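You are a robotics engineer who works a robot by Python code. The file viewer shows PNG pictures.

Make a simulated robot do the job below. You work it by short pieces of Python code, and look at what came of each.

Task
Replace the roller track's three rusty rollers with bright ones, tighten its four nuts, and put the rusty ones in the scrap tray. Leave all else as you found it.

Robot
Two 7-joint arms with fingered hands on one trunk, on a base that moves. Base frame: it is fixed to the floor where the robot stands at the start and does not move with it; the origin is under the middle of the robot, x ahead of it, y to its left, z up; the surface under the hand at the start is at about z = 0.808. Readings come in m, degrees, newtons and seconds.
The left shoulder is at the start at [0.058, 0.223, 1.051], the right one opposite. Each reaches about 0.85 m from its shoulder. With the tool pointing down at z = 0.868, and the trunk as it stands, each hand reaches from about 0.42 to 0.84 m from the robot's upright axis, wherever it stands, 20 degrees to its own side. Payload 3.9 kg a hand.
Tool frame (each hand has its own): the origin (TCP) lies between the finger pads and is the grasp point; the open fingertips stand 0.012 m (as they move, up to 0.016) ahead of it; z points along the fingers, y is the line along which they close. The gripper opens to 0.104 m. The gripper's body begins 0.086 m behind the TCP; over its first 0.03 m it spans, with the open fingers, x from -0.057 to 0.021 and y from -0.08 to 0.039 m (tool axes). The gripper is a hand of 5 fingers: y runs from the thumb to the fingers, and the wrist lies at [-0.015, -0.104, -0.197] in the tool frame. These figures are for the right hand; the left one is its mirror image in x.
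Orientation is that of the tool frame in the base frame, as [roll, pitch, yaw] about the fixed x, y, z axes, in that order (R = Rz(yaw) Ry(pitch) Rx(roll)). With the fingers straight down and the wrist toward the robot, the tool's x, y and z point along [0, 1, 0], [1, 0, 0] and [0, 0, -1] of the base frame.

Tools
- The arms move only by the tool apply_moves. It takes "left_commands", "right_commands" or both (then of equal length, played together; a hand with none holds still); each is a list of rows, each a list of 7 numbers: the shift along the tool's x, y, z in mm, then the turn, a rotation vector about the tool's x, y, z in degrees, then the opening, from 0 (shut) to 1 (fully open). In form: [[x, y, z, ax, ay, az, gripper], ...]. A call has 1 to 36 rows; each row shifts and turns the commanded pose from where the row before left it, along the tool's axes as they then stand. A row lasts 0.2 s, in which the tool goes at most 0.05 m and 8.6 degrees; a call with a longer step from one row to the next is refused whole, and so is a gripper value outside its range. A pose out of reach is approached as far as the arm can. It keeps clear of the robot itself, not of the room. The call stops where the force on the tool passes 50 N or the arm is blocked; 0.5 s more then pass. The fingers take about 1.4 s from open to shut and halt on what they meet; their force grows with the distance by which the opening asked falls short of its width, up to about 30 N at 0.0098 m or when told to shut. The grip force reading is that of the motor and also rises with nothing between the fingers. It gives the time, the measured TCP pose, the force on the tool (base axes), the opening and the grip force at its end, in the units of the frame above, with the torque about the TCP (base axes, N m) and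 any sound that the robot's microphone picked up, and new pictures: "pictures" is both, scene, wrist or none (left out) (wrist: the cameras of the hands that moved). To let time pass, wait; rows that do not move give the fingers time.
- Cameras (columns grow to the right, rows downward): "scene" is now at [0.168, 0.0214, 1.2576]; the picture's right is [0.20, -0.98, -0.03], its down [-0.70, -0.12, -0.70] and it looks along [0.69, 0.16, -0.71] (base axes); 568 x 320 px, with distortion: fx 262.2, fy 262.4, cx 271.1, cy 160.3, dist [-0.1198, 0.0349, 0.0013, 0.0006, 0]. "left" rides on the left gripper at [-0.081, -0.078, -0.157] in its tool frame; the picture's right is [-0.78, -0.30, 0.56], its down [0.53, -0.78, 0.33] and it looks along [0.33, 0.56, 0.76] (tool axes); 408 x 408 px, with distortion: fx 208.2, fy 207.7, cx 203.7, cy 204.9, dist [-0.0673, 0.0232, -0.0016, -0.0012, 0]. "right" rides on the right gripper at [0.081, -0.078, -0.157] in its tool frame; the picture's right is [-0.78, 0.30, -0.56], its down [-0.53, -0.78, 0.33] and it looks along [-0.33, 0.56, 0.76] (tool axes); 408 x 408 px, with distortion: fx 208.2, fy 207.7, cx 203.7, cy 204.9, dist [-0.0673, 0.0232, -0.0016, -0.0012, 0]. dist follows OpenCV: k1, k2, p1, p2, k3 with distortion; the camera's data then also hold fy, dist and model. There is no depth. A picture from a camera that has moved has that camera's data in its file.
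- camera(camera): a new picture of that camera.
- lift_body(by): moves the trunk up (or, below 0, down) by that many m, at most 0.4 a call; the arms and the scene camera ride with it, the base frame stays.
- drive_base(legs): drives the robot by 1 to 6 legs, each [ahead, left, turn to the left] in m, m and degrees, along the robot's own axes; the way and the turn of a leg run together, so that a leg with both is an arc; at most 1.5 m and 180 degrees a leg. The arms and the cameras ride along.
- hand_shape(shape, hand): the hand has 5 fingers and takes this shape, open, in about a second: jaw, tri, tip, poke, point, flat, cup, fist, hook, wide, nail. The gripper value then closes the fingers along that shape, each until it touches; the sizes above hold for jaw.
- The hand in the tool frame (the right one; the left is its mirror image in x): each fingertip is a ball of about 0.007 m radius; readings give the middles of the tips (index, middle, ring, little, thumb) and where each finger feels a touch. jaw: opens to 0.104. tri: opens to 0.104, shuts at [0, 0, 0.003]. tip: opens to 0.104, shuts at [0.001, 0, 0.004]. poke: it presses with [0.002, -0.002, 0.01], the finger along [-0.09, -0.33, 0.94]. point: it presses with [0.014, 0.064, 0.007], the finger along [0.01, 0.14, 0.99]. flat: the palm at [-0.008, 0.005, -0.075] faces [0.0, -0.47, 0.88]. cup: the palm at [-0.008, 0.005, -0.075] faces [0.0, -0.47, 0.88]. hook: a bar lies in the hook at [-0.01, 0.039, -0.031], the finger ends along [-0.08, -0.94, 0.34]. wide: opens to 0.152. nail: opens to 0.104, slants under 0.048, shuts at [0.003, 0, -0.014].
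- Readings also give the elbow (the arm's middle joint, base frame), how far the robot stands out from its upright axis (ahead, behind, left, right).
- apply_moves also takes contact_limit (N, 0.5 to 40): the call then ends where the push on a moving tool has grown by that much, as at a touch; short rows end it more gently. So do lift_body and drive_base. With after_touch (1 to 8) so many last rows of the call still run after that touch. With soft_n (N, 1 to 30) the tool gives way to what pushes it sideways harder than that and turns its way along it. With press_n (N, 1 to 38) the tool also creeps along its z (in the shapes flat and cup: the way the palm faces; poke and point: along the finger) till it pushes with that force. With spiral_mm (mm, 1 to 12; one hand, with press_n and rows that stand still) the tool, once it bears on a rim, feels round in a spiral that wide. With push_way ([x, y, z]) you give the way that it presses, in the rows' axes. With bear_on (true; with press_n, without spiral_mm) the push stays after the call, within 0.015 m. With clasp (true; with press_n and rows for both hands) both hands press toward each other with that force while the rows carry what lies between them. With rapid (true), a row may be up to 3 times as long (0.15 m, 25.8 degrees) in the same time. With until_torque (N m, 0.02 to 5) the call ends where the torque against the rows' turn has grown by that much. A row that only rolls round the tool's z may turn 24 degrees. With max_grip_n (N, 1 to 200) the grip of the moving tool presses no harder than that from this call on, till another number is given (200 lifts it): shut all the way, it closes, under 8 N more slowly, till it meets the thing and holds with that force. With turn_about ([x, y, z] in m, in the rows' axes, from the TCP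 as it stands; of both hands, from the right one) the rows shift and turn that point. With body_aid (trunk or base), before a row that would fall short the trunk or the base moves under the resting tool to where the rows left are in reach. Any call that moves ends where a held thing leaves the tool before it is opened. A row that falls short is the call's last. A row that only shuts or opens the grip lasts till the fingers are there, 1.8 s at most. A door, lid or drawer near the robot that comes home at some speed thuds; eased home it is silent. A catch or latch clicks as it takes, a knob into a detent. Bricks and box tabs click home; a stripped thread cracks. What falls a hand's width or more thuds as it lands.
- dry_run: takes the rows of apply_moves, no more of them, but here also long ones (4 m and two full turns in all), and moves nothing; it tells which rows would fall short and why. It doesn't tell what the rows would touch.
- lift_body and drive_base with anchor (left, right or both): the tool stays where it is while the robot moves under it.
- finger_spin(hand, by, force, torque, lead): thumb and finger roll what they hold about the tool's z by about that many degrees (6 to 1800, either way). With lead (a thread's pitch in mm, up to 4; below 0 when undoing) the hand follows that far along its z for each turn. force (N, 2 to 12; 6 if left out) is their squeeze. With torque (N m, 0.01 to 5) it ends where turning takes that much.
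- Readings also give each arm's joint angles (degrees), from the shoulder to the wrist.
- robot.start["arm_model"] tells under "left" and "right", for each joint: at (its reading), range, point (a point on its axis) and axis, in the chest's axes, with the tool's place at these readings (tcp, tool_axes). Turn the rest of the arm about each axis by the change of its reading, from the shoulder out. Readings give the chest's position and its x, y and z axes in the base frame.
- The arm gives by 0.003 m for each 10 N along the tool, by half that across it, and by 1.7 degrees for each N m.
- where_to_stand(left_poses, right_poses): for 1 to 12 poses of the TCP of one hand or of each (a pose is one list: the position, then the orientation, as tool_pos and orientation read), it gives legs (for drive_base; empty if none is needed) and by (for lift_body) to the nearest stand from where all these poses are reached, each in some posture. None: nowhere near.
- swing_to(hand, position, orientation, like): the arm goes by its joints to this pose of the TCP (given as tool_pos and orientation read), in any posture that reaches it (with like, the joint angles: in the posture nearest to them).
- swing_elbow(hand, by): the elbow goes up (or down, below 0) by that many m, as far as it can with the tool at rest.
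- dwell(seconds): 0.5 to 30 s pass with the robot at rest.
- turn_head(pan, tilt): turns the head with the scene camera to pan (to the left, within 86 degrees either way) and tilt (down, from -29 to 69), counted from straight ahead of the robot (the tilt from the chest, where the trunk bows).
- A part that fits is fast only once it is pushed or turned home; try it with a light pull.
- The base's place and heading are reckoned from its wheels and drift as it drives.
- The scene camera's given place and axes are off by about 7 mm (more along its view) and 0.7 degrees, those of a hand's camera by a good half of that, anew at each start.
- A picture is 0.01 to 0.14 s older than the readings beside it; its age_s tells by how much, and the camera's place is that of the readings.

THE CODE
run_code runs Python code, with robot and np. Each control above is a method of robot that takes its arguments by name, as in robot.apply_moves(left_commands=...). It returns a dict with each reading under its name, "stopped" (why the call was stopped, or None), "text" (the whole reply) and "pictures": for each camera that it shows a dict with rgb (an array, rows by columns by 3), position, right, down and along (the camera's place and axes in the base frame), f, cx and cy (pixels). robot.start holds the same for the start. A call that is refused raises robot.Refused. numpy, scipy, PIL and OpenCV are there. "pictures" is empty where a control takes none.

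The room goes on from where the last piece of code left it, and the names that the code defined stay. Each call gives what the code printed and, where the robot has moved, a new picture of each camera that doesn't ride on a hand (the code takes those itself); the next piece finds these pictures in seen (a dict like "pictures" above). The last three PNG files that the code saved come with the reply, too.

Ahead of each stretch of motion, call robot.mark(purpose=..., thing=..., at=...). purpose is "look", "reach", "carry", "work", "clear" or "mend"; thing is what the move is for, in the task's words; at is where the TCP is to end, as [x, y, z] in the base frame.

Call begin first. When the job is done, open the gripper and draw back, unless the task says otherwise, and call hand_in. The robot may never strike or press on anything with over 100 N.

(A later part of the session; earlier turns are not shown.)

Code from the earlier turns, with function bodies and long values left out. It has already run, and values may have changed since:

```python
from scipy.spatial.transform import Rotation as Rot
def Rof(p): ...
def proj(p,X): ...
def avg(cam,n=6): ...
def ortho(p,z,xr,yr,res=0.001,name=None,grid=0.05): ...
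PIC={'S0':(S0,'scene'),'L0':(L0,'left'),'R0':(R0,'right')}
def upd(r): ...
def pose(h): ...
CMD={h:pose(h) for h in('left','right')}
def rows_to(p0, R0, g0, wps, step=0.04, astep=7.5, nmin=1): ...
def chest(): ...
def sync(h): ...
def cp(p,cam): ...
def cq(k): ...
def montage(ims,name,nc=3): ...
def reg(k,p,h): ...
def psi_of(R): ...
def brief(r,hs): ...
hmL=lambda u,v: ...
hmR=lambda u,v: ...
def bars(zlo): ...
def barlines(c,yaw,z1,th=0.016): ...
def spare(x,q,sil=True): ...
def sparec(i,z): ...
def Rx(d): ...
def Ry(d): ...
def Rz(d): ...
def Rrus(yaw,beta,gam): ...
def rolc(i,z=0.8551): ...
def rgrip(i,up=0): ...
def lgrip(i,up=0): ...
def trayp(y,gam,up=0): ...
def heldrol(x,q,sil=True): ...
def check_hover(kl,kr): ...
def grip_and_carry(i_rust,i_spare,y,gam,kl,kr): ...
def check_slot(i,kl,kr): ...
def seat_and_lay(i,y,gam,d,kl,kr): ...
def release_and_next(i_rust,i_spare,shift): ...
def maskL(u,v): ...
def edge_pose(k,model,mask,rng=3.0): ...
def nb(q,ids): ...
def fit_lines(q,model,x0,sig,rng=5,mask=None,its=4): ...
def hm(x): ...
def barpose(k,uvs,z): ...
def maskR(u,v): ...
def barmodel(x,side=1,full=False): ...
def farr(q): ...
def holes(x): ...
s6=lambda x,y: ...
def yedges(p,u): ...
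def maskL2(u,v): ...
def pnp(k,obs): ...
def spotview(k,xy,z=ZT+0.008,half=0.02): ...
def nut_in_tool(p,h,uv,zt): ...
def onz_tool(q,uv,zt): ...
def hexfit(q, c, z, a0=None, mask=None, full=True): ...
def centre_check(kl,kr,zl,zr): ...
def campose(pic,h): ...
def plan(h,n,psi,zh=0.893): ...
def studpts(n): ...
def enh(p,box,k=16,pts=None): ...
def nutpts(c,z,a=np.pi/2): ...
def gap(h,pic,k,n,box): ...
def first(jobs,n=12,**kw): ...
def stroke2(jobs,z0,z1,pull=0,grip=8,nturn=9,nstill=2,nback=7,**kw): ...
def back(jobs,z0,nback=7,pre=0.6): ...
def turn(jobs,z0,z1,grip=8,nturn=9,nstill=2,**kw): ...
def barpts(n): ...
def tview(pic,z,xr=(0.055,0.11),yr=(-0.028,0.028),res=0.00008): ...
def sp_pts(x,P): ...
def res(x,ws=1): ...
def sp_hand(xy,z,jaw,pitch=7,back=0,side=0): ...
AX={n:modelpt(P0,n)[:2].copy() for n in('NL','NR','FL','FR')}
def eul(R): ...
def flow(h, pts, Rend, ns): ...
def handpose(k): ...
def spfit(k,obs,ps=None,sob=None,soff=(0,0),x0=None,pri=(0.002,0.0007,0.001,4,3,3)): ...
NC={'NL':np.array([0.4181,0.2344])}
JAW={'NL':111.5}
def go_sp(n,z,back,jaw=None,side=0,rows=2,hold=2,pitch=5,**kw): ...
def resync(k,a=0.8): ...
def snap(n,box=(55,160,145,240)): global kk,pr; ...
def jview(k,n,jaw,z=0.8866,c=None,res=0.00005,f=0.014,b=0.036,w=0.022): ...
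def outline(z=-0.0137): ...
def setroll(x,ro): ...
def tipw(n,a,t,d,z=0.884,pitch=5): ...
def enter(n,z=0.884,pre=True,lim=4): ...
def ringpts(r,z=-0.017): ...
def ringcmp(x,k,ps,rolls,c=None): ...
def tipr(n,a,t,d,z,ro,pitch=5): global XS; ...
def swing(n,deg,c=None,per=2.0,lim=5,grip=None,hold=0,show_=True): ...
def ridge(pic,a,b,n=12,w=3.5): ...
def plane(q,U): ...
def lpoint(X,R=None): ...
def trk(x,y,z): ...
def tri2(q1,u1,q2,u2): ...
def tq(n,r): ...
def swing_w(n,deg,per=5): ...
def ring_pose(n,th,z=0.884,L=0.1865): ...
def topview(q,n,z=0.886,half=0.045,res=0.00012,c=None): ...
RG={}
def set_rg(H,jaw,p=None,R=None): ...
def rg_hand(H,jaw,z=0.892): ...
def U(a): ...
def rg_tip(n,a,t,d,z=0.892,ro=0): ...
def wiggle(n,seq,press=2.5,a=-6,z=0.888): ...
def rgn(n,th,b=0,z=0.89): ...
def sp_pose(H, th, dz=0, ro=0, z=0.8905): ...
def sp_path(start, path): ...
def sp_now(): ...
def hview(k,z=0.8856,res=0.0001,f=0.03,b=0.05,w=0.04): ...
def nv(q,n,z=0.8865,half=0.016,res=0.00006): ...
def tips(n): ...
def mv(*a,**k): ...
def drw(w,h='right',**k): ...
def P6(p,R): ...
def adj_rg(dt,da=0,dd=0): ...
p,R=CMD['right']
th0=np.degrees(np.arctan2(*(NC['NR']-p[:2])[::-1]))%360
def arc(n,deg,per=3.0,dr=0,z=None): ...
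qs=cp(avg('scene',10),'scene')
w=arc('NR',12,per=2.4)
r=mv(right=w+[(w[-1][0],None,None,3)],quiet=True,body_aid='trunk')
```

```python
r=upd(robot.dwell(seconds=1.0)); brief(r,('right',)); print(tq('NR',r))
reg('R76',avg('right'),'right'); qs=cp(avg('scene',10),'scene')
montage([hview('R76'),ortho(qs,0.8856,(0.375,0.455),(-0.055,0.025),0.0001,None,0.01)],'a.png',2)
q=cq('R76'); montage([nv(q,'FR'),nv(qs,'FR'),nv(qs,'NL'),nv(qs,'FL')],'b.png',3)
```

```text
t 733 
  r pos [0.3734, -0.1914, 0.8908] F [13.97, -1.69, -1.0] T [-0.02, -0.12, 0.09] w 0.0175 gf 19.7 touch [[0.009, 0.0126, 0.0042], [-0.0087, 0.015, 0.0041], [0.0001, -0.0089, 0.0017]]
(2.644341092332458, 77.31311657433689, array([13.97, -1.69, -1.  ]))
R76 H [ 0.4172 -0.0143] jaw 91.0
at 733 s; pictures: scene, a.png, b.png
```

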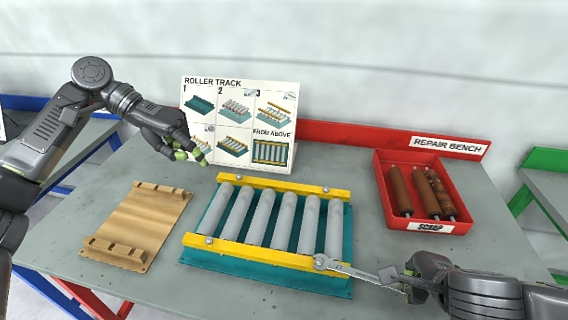

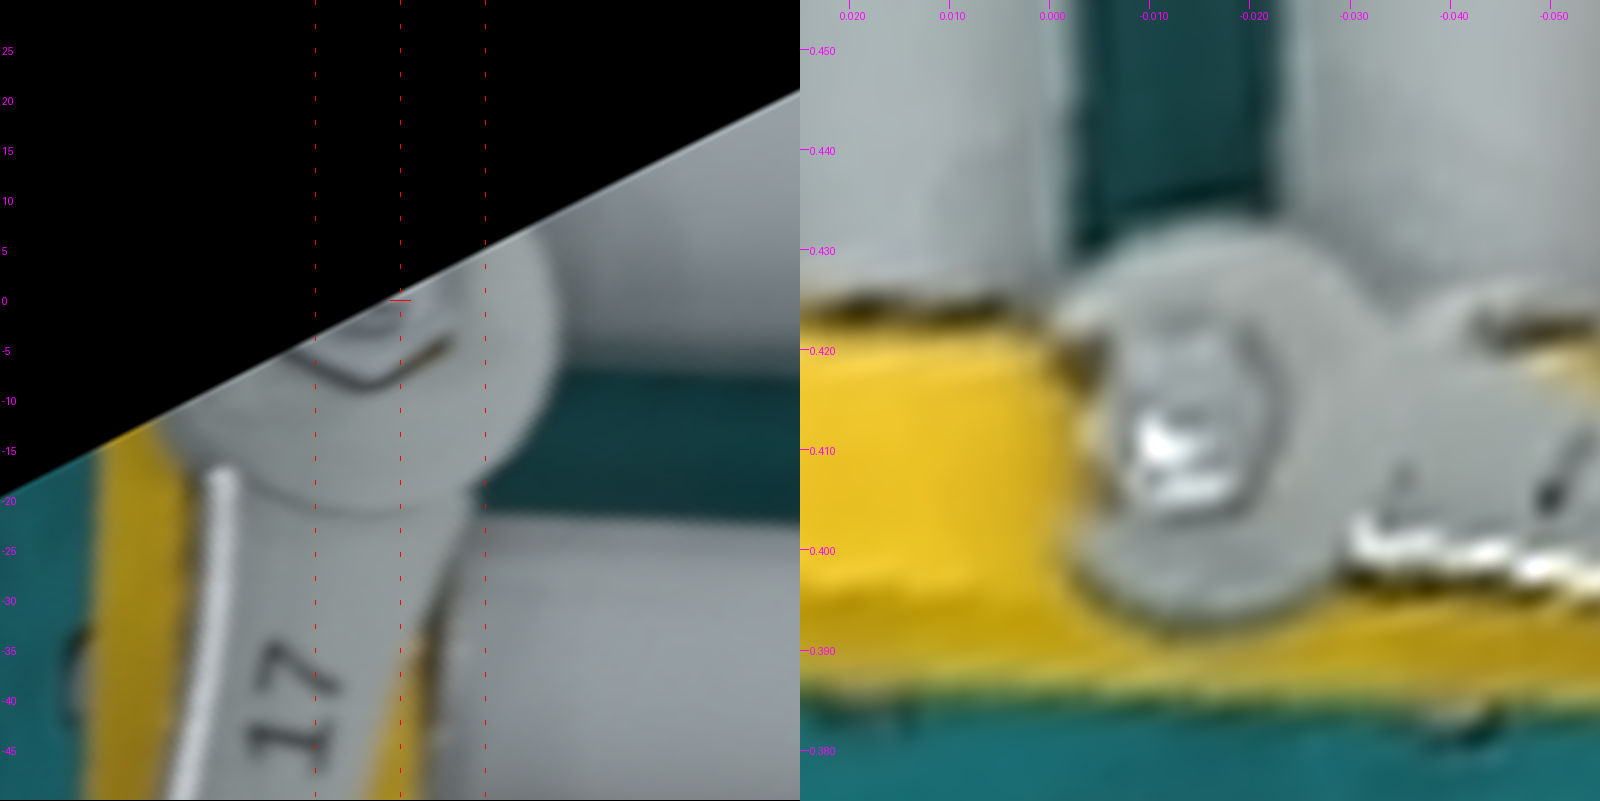

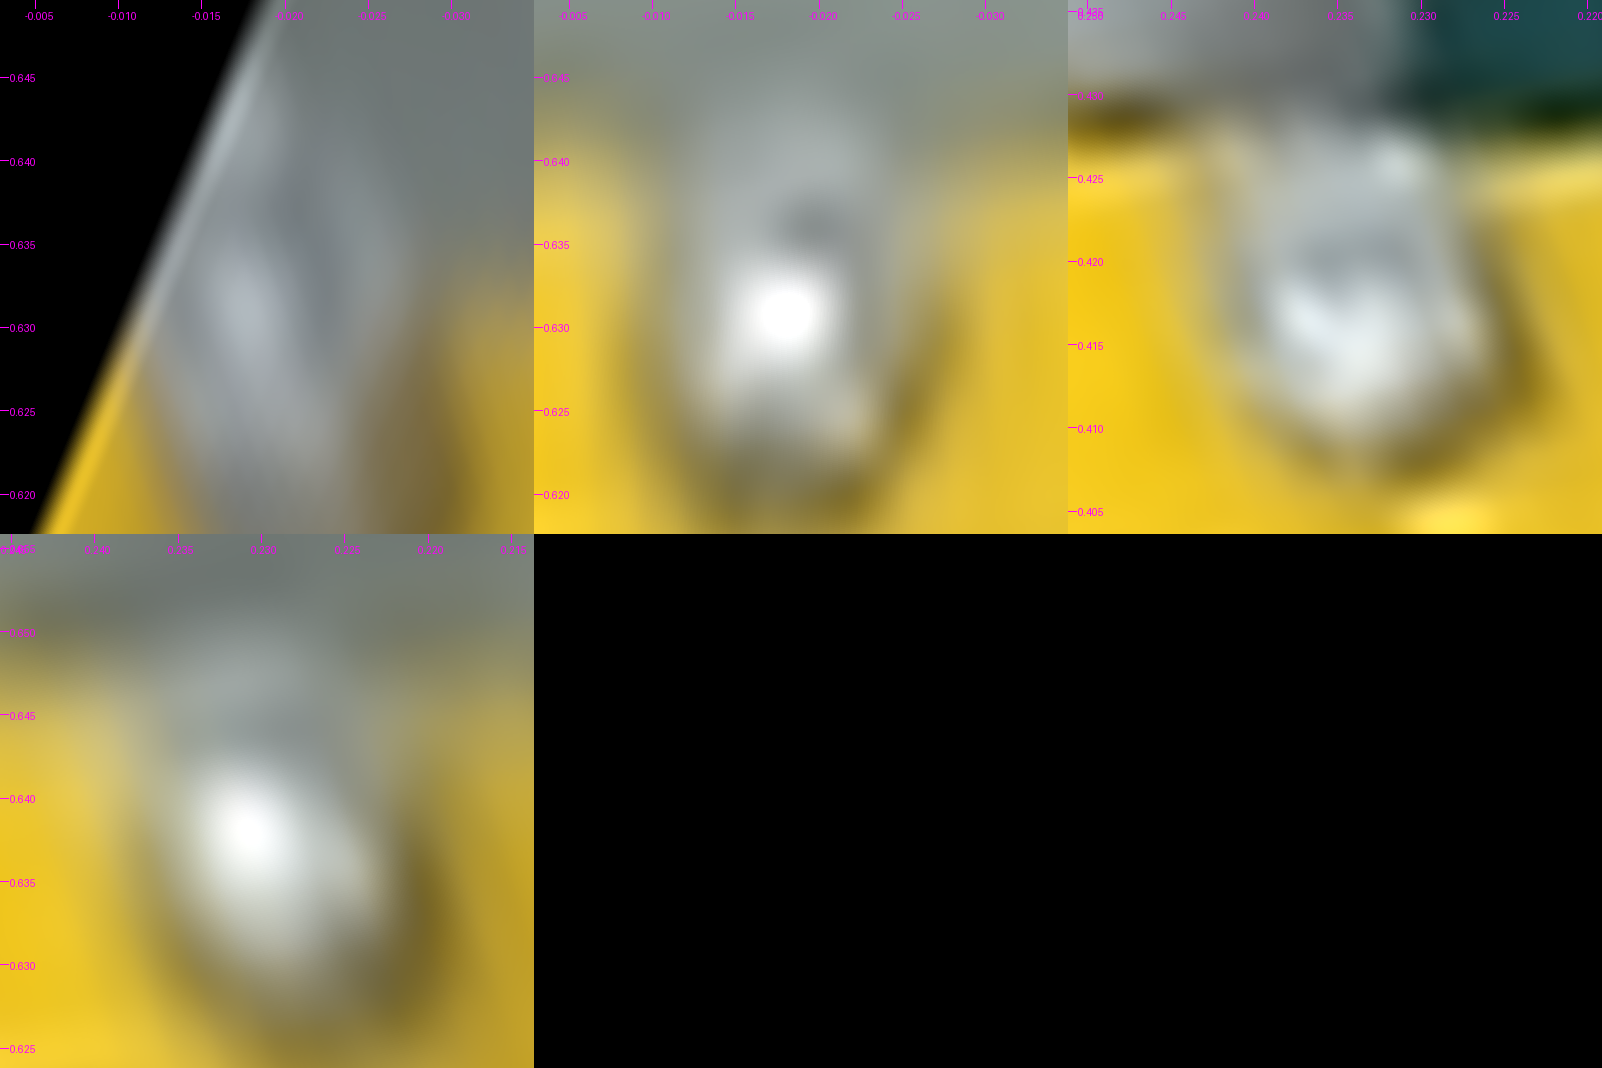

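```python
w=swing_w('NR',-4.6,per=1.6)
p,R=w[-1][0],w[-1][1]
th=np.degrees(np.arctan2(*(NC['NR']-p[:2])[::-1])); print(th, psi_of(R), psi_of(R)+90+RG['d'])
p2=p+np.array([*(-0.026*U(th+15)),0])
drw(w+[(p2,None,None,5)])
robot.mark(purpose='clear',thing='spanner off the near-right nut',at=[float(v) for v in p2])
r=mv(right=w,quiet=True)
r=mv(right=[(p2,None,None,5)],contact_limit=6,quiet=True); brief(r,('right',))
reg('R77',avg('right'),'right'); qs=cp(avg('scene',10),'scene')
montage([hview('R77'),ortho(qs,0.8856,(0.375,0.455),(-0.075,0.005),0.0001,None,0.01)],'a.png',2)
```

```text
80.19963385596121 -5.293619842900774 80.60015582352366
8 rows: every row is in reach
t 736 
  r pos [0.384, -0.2196, 0.8884] F None T [0.0, 0.03, -0.02] w 0.0171 gf 19.9 touch [[0.0089, 0.0104, 0.0043], [-0.0092, 0.0111, 0.0029], [0.0002, -0.0126, 0.0024]]
R77 H [ 0.4129 -0.0394] jaw 95.8
at 736 s; pictures: scene, a.png
```

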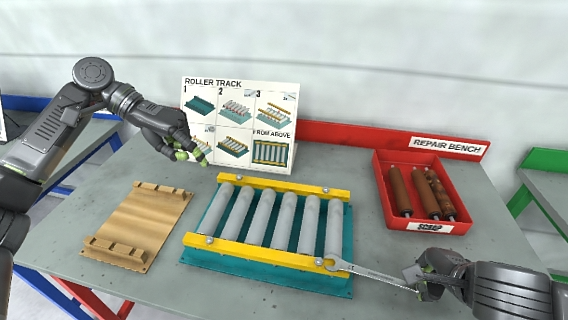

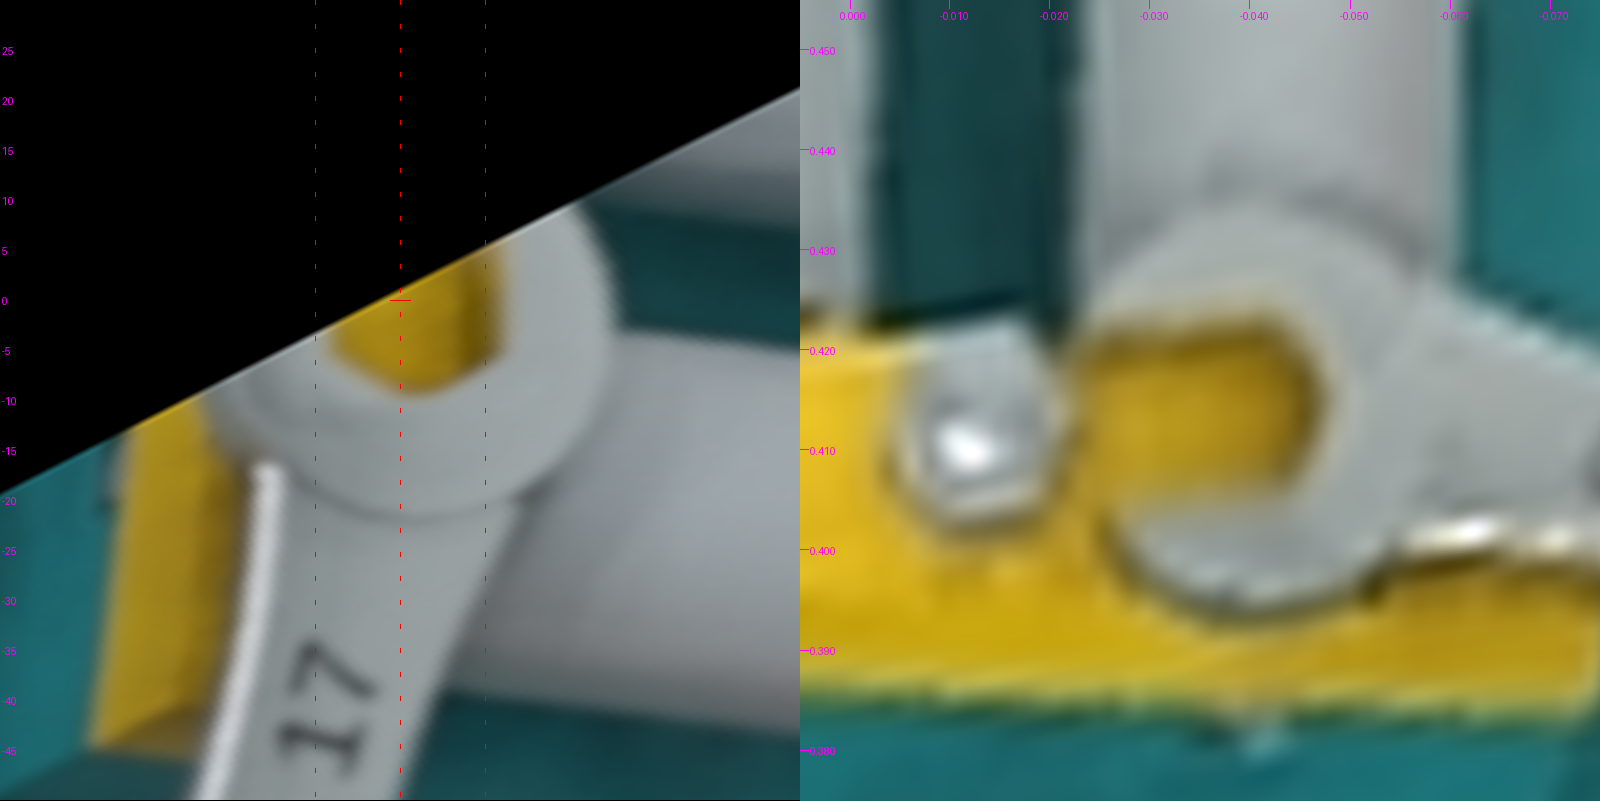

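```python
adj_rg(-1.5,0); sync('right')
JAW['FR']=90.5
st=sp_now(); st[3]=-0.002; print(st)
path=[((0.44,-0.040),80,-0.002,0,3),((0.52,-0.042),78,-0.004,6,5),((0.585,-0.0445),76,-0.004,12,4),((0.613,-0.0455),75.5,-0.003,11,3),((0.621,-0.0455),75.5,-0.002,-1,3),((0.6338,-0.045),75.5,-0.001,0,2)]
w=sp_path(st,path); drw(w)
def dlong(ws):
    rows=rows_to(*pose('right'),0,[(p,R,None) for p,R in ws],1,170); print(robot.dry_run(right_commands=rows)['text'].split('\n')[0][:500])
ths=list(range(75,-50,-10))
dlong([sp_pose((0.52,-0.042),78),sp_pose((0.6338,-0.045),75.5)]+[sp_pose(NC['FR'],t) for t in ths]); print(list(enumerate(ths,3)))
NC['FL']=AX['FL'].copy()
ths=list(range(110,-30,-10))
dlong([sp_pose((0.52,-0.042),78),sp_pose((0.6338,-0.045),75.5),sp_pose((0.6338,0.1),90)]+[sp_pose(NC['FL'],t) for t in ths]); print(list(enumerate(ths,4)))
```

```text
{'HT': array([0.1823, 0.0142, 0.    ]), 'd': np.float64(-4.568287071584295)}
[np.float64(0.41436221622618136), np.float64(-0.039282078063242576), np.float64(80.33450547790132), -0.002, 0]
20 rows: every row is in reach
right hand would fall short: row 14, 15 (row 14: joint 2, 6 at its end (1 is at the shoulder); short by 0.026 m and 8.0 degrees; no clear posture reaches the last pose from here; it does with the base 0.071 m ahead and 0.071 to the left; it does with the tool turned by [23.0, -19.0, 0.0] degrees about the base axes; with body_aid the robot looks for a place from which the rows are in reach)
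[(3, 75), (4, 65), (5, 55), (6, 45), (7, 35), (8, 25), (9, 15), (10, 5), (11, -5), (12, -15), (13, -25), (14, -35), (15, -45)]
right hand would fall short: row 13, 14, 15, 16, 17 (row 13: joint 2 at its end (1 is at the shoulder); short by 0.034 m and 11.0 degrees; no clear posture reaches the last pose from here; it does with the base 0.212 m ahead and 0.212 to the left; with body_aid the robot looks for a place from which the rows are in reach)
[(4, 110), (5, 100), (6, 90), (7, 80), (8, 70), (9, 60), (10, 50), (11, 40), (12, 30), (13, 20), (14, 10), (15, 0), (16, -10), (17, -20)]
at 736 s; pictures: scene
```

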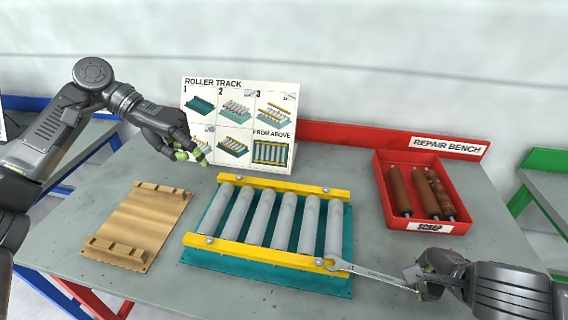

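```python
def sh(ws,d,dx=0): return [(p-np.array([dx,d,0]),R) for p,R in ws]
for d in (0.15,0.2,0.25,0.3):
    ths=list(range(75,-56,-10)); print('d',d,'FR rows 3..:',ths)
    dlong(sh([sp_pose((0.42,-0.04),80),sp_pose((0.6338,-0.045),75.5)]+[sp_pose(NC['FR'],t) for t in ths],d))
    ths=list(range(100,-31,-10)); print('   FL rows 4..:',ths)
    dlong(sh([sp_pose((0.52,-0.042),78),sp_pose((0.6338,-0.045),75.5),sp_pose((0.6338,0.1),90)]+[sp_pose(NC['FL'],t) for t in ths],d))
ortho(qs,0.8003,(0.2,1.0),(-0.6,1.0),0.001,'a.png',0.1)
ims=[ortho(cq('R67'),z,(-0.1,0.45),(-0.4,0.4),0.001,None,0.05) for z in (0.8003,0.2)]
montage(ims,'b.png',2)
```

```text
d 0.15 FR rows 3..: [75, 65, 55, 45, 35, 25, 15, 5, -5, -15, -25, -35, -45, -55]
right hand would fall short: row 16 (row 16: joint 2, 3, 6 at its end (1 is at the shoulder); short by 0.009 m and 3.0 degrees; the last pose is in reach with the trunk moved by -0.05 m; with body_aid the robot looks for a place from which the rows are in reach)
   FL rows 4..: [100, 90, 80, 70, 60, 50, 40, 30, 20, 10, 0, -10, -20, -30]
right hand would fall short: row 15, 16, 17 (row 15: the arm would meet the other arm; short by 0.027 m and 9.0 degrees; no clear posture reaches the last pose from here; it does with the base 0.141 m ahead and 0.141 to the left; with body_aid the robot looks for a place from which the rows are in reach)
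d 0.2 FR rows 3..: [75, 65, 55, 45, 35, 25, 15, 5, -5, -15, -25, -35, -45, -55]
every row is in reach
   FL rows 4..: [100, 90, 80, 70, 60, 50, 40, 30, 20, 10, 0, -10, -20, -30]
right hand would fall short: row 16, 17 (row 16: joint 2, 6 at its end (1 is at the shoulder); short by 0.015 m and 5.0 degrees; no clear posture reaches the last pose from here; it does with the base 0.071 m ahead and 0.071 to the left; it does with the tool turned by [27.0, -13.0, 0.0] degrees about the base axes; with body_aid the robot looks for a place from which the rows are in reach)
d 0.25 FR rows 3..: [75, 65, 55, 45, 35, 25, 15, 5, -5, -15, -25, -35, -45, -55]
every row is in reach
   FL rows 4..: [100, 90, 80, 70, 60, 50, 40, 30, 20, 10, 0, -10, -20, -30]
right hand would fall short: row 17 (row 17: joint 2, 6 at its end (1 is at the shoulder); short by 0.013 m and 4.0 degrees; no clear posture reaches the last pose from here; it does with the base 0.1 m ahead and 0.0 to the left; it does with the tool turned by [14.0, -6.0, 0.0] degrees about the base axes; with body_aid the robot looks for a place from which the rows are in reach)
d 0.3 FR rows 3..: [75, 65, 55, 45, 35, 25, 15, 5, -5, -15, -25, -35, -45, -55]
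every row is in reach
   FL rows 4..: [100, 90, 80, 70, 60, 50, 40, 30, 20, 10, 0, -10, -20, -30]
every row is in reach
at 736 s; pictures: scene, a.png, b.png
```

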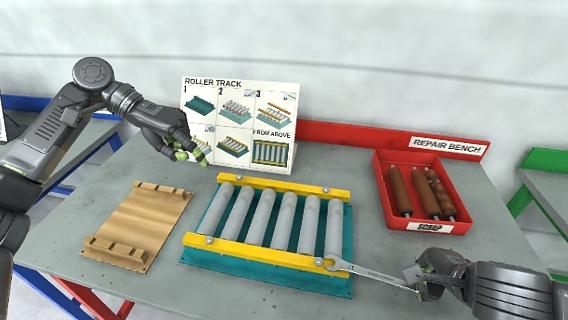

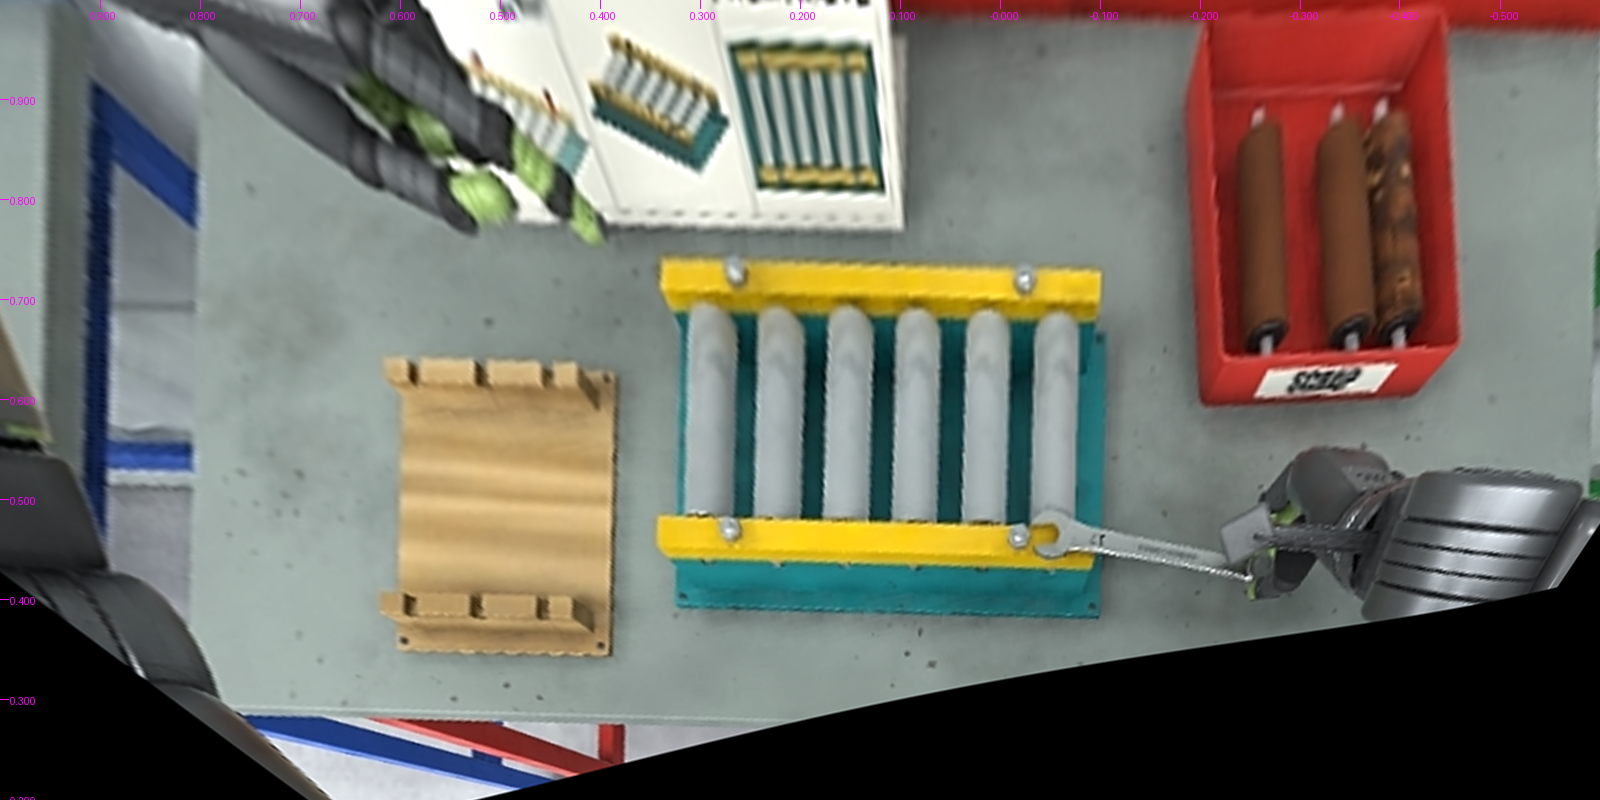

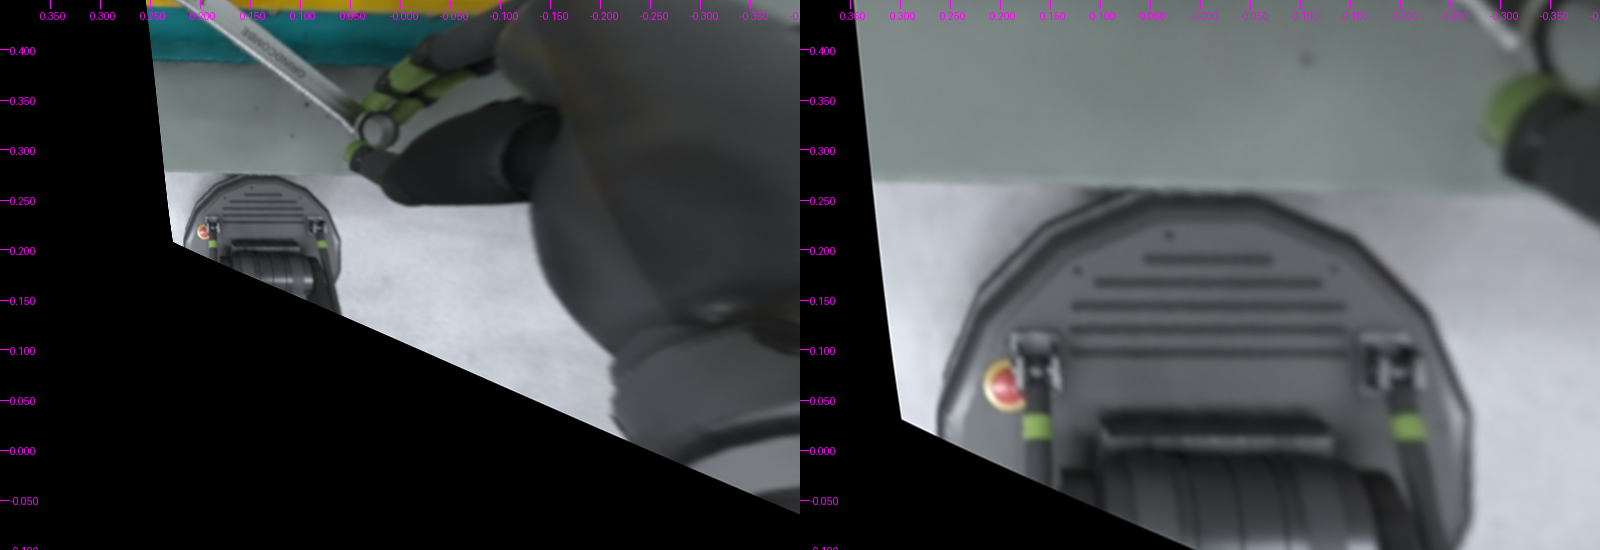

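```python
G=np.array([[x,y,0] for x in np.linspace(-0.3,0.25,6) for y in np.linspace(0.25,0.6,4)])
res=[]
for k,(p,h) in PIC.items():
    try:
        q=cq(k); c=(G-q['position'])@Rof(q).T; uv=proj(q,G); H_,W_=q['rgb'].shape[:2]
        ok=(c[:,2]>0.05)&(np.abs(c[:,0]/c[:,2])<1.3)&(np.abs(c[:,1]/c[:,2])<1.3)&(uv[:,0]>0)&(uv[:,0]<W_)&(uv[:,1]>0)&(uv[:,1]<H_)
        res.append((ok.sum(),k))
    except Exception as e: pass
res.sort(reverse=True); print(res[:10])
montage([ortho(cq(k),0,(-0.45,0.45),(-0.1,0.9),0.002,None,0.1) for _,k in res[:6]],'a.png',3)
```

```text
[(np.int64(24), 'R74'), (np.int64(24), 'R73'), (np.int64(24), 'R72'), (np.int64(24), 'R71'), (np.int64(24), 'L5'), (np.int64(23), 'R69'), (np.int64(23), 'L37'), (np.int64(23), 'L36'), (np.int64(22), 'R70'), (np.int64(20), 'R46')]
at 736 s; pictures: a.png
```

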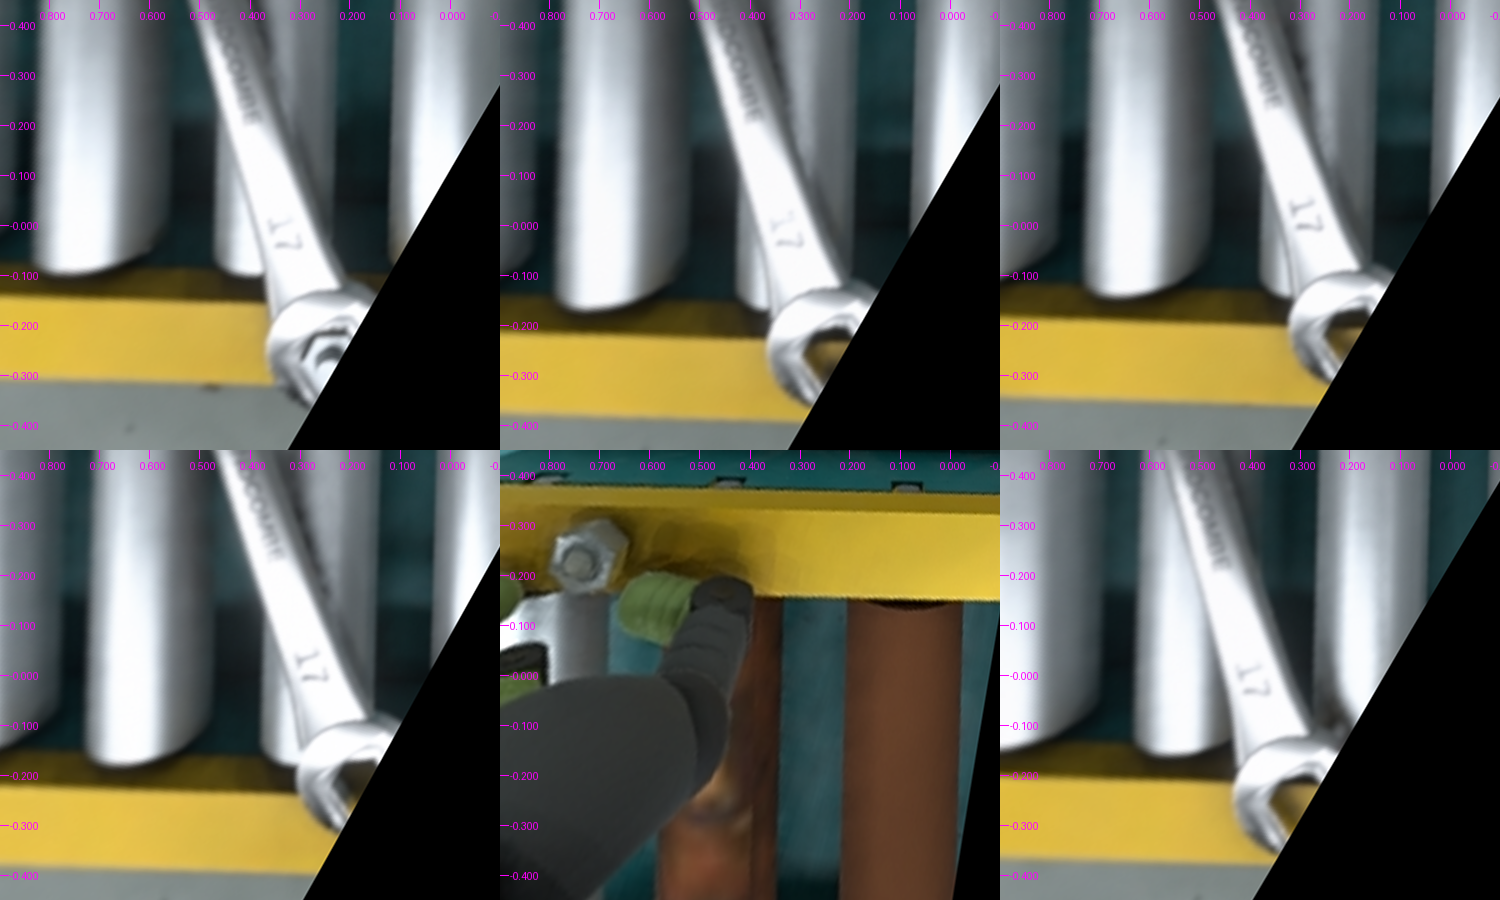

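```python
res=[]
for k,(p,h) in PIC.items():
    try:
        q=cq(k); o=np.array(q['position']); c=(G-o)@Rof(q).T; uv=proj(q,G); H_,W_=q['rgb'].shape[:2]
        xb=o[0]+(G[:,0]-o[0])*(o[2]-0.8)/o[2]
        ok=(xb<0.275)&(c[:,2]>0.05)&(np.abs(c[:,0]/c[:,2])<1.3)&(np.abs(c[:,1]/c[:,2])<1.3)&(uv[:,0]>0)&(uv[:,0]<W_)&(uv[:,1]>0)&(uv[:,1]<H_)
        res.append((int(ok.sum()),k))
    except Exception as e: pass
res.sort(reverse=True); print(res[:10])
montage([ortho(cq(k),0,(-0.45,0.45),(-0.1,0.9),0.002,None,0.1) for _,k in res[:6]],'a.png',3)
```

```text
[(16, 'Tr'), (12, 'R46'), (12, 'R45'), (12, 'R44'), (12, 'L28'), (12, 'L27'), (11, 'L15'), (8, 'L0'), (5, 'Tl'), (5, 'R62')]
at 736 s; pictures: a.png
```

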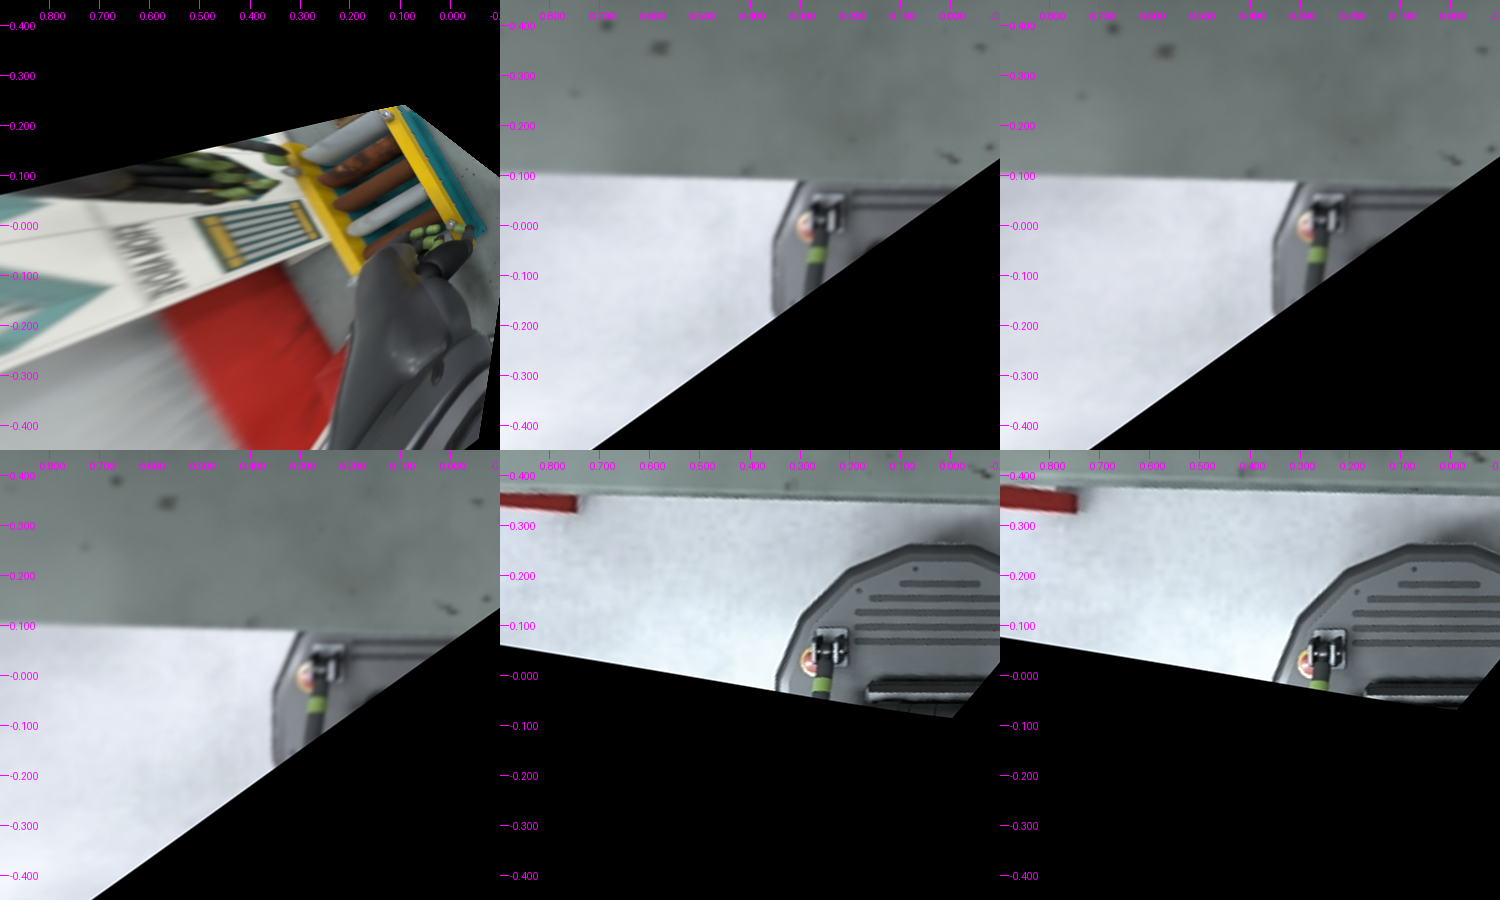

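```python
PIC['S10']=(avg('scene',10),'scene')
robot.mark(purpose='reach',thing='stand for the two far nuts',at=[float(v) for v in pose('right')[0]])
r=upd(robot.drive_base(legs=[[0.0,0.28,0.0]],anchor='right')); sync('right'); sync('left'); brief(r,('right','left')); print(r['robot x, y, heading'],r['right_joint angles'],eul(pose('right')[1]))
reg('R78',avg('right'),'right'); PIC['S11']=(avg('scene',10),'scene'); qs=cq('S11')
montage([ortho(cq(k),0.8785,(0.385,0.465),(-0.10,-0.02),0.0001,None,0.01) for k in('R77','R78')],'a.png',2)
montage([ortho(cq(k),0.8865,(0.37,0.68),(-0.11,0.33),0.0005,None,0.05) for k in('S10','S11')],'b.png',2)
```

```text
t 742 
  r pos [0.3831, -0.2211, 0.888] F None T [-0.03, 0.0, 0.0] w 0.0171 gf 19.6 touch [[0.0095, 0.0102, 0.0041], [-0.0078, 0.0122, 0.003], [-0.0006, -0.0112, 0.0034]]
  l pos [0.4738, 0.5668, 1.0612] F None T [0.0, 0.0, 0.02] w 0.0960 gf 0.1 touch []
[0.003, 0.2761, 0.4] [94.1, 100.4, -103.6, 111.8, 71.0, -43.7, 24.2] [-179.59999999999997, -0.49999999999999434, 84.9]
at 742 s; pictures: scene, a.png, b.png
```

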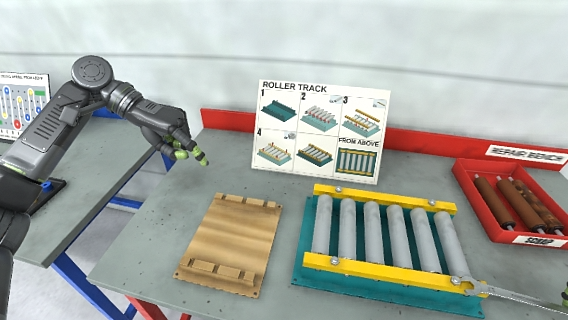

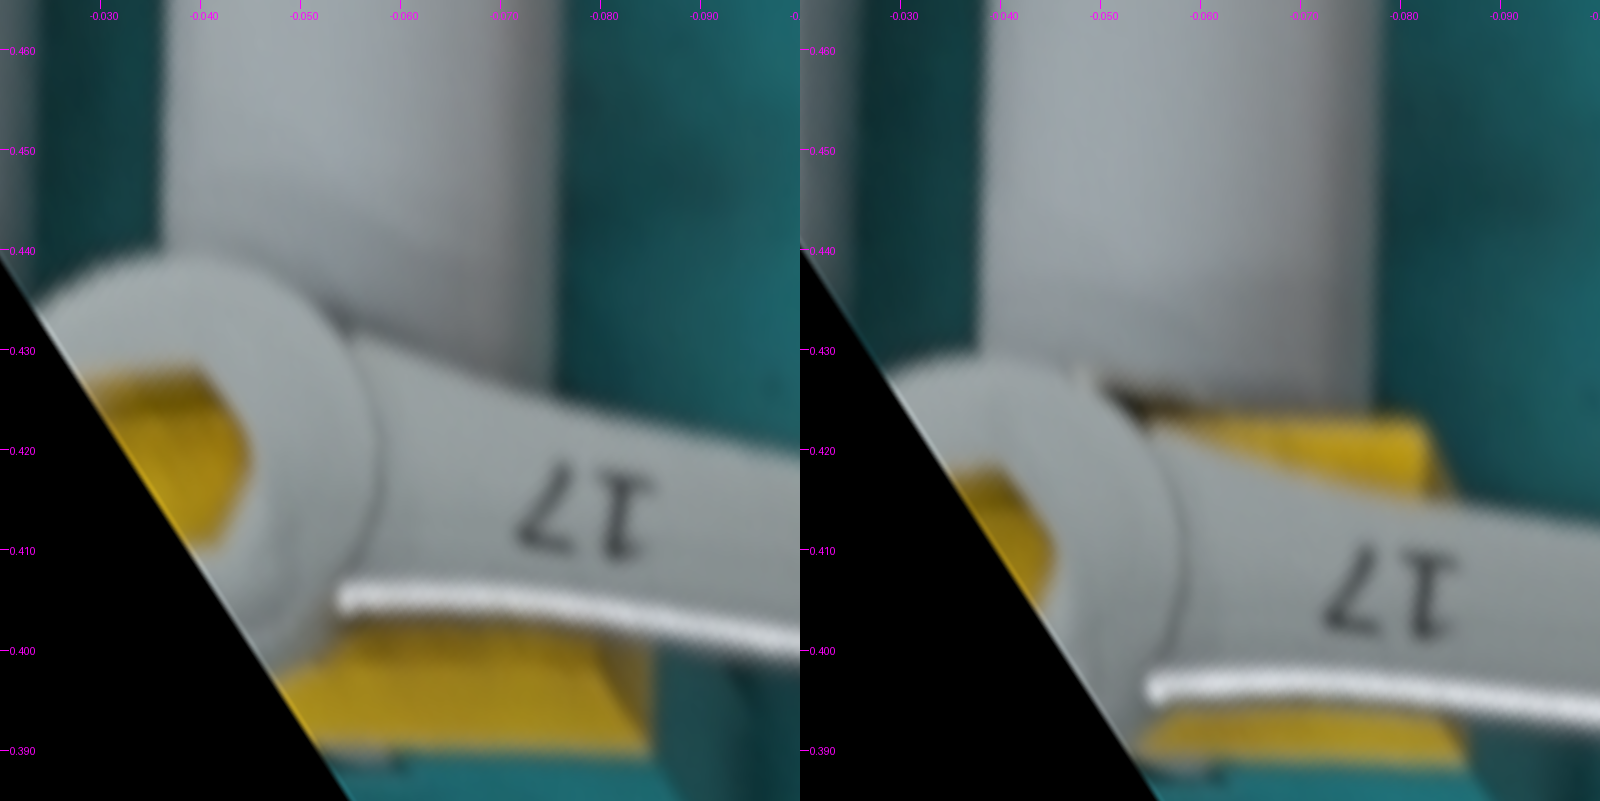

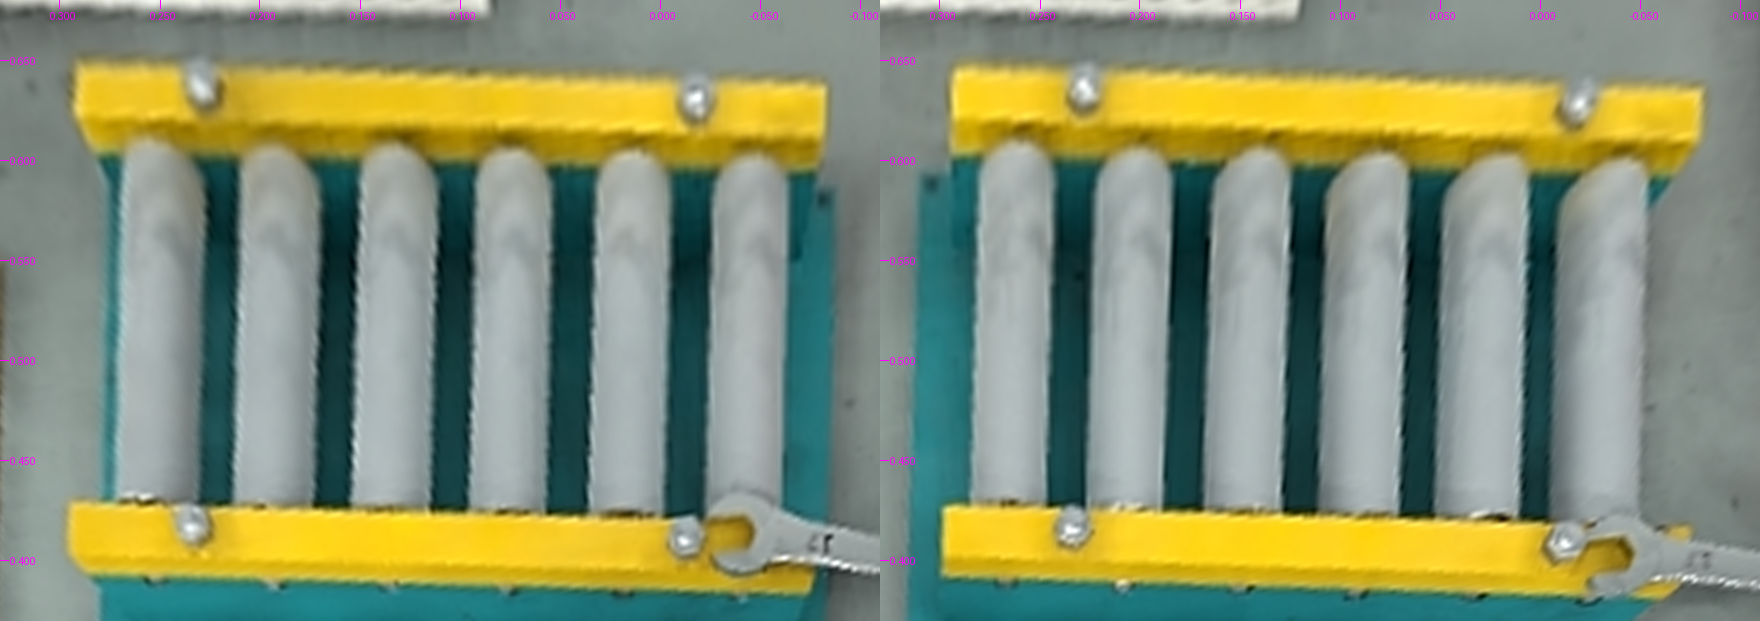

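```python
hview('R78').save('b.png')
adj_rg(8.3,1.0)
st=sp_now(); st[3]=-0.0025; print(st)
path=[((0.44,-0.042),81,-0.0025,1,3),((0.51,-0.0445),78,-0.004,7,4),((0.565,-0.046),76,-0.004,12,4)]
w=sp_path(st,path); drw(w)
robot.mark(purpose='carry',thing='spanner to the far-right nut',at=[float(v) for v in w[-1][0]])
r=mv(right=w+[(w[-1][0],None,None,1)],quiet=True); brief(r,('right',))
reg('R79',avg('right'),'right'); PIC['S12']=(avg('scene',10),'scene'); q=cq('R79'); qs=cq('S12')
montage([ortho(q,0.8865,(0.53,0.66),(-0.11,0.01),0.00015,None,0.01),ortho(qs,0.8865,(0.53,0.66),(-0.11,0.01),0.00015,None,0.01)],'a.png',2)
```

```text
R78 H [ 0.4135 -0.0408] jaw 95.3
{'HT': array([0.1818, 0.0059, 0.    ]), 'd': np.float64(-2.011539921269331)}
[np.float64(0.40510515749422404), np.float64(-0.040560476076332425), np.float64(82.89195074963625), -0.0025, 0]
11 rows: every row is in reach
t 745 
  r pos [0.5215, -0.2211, 0.8885] F None T [-0.03, 0.02, 0.0] w 0.0166 gf 19.9 touch [[0.0094, 0.01, 0.0054], [-0.0078, 0.0128, 0.0043], [0.0004, -0.0112, 0.0035]]
at 745 s; pictures: scene, b.png, a.png
```

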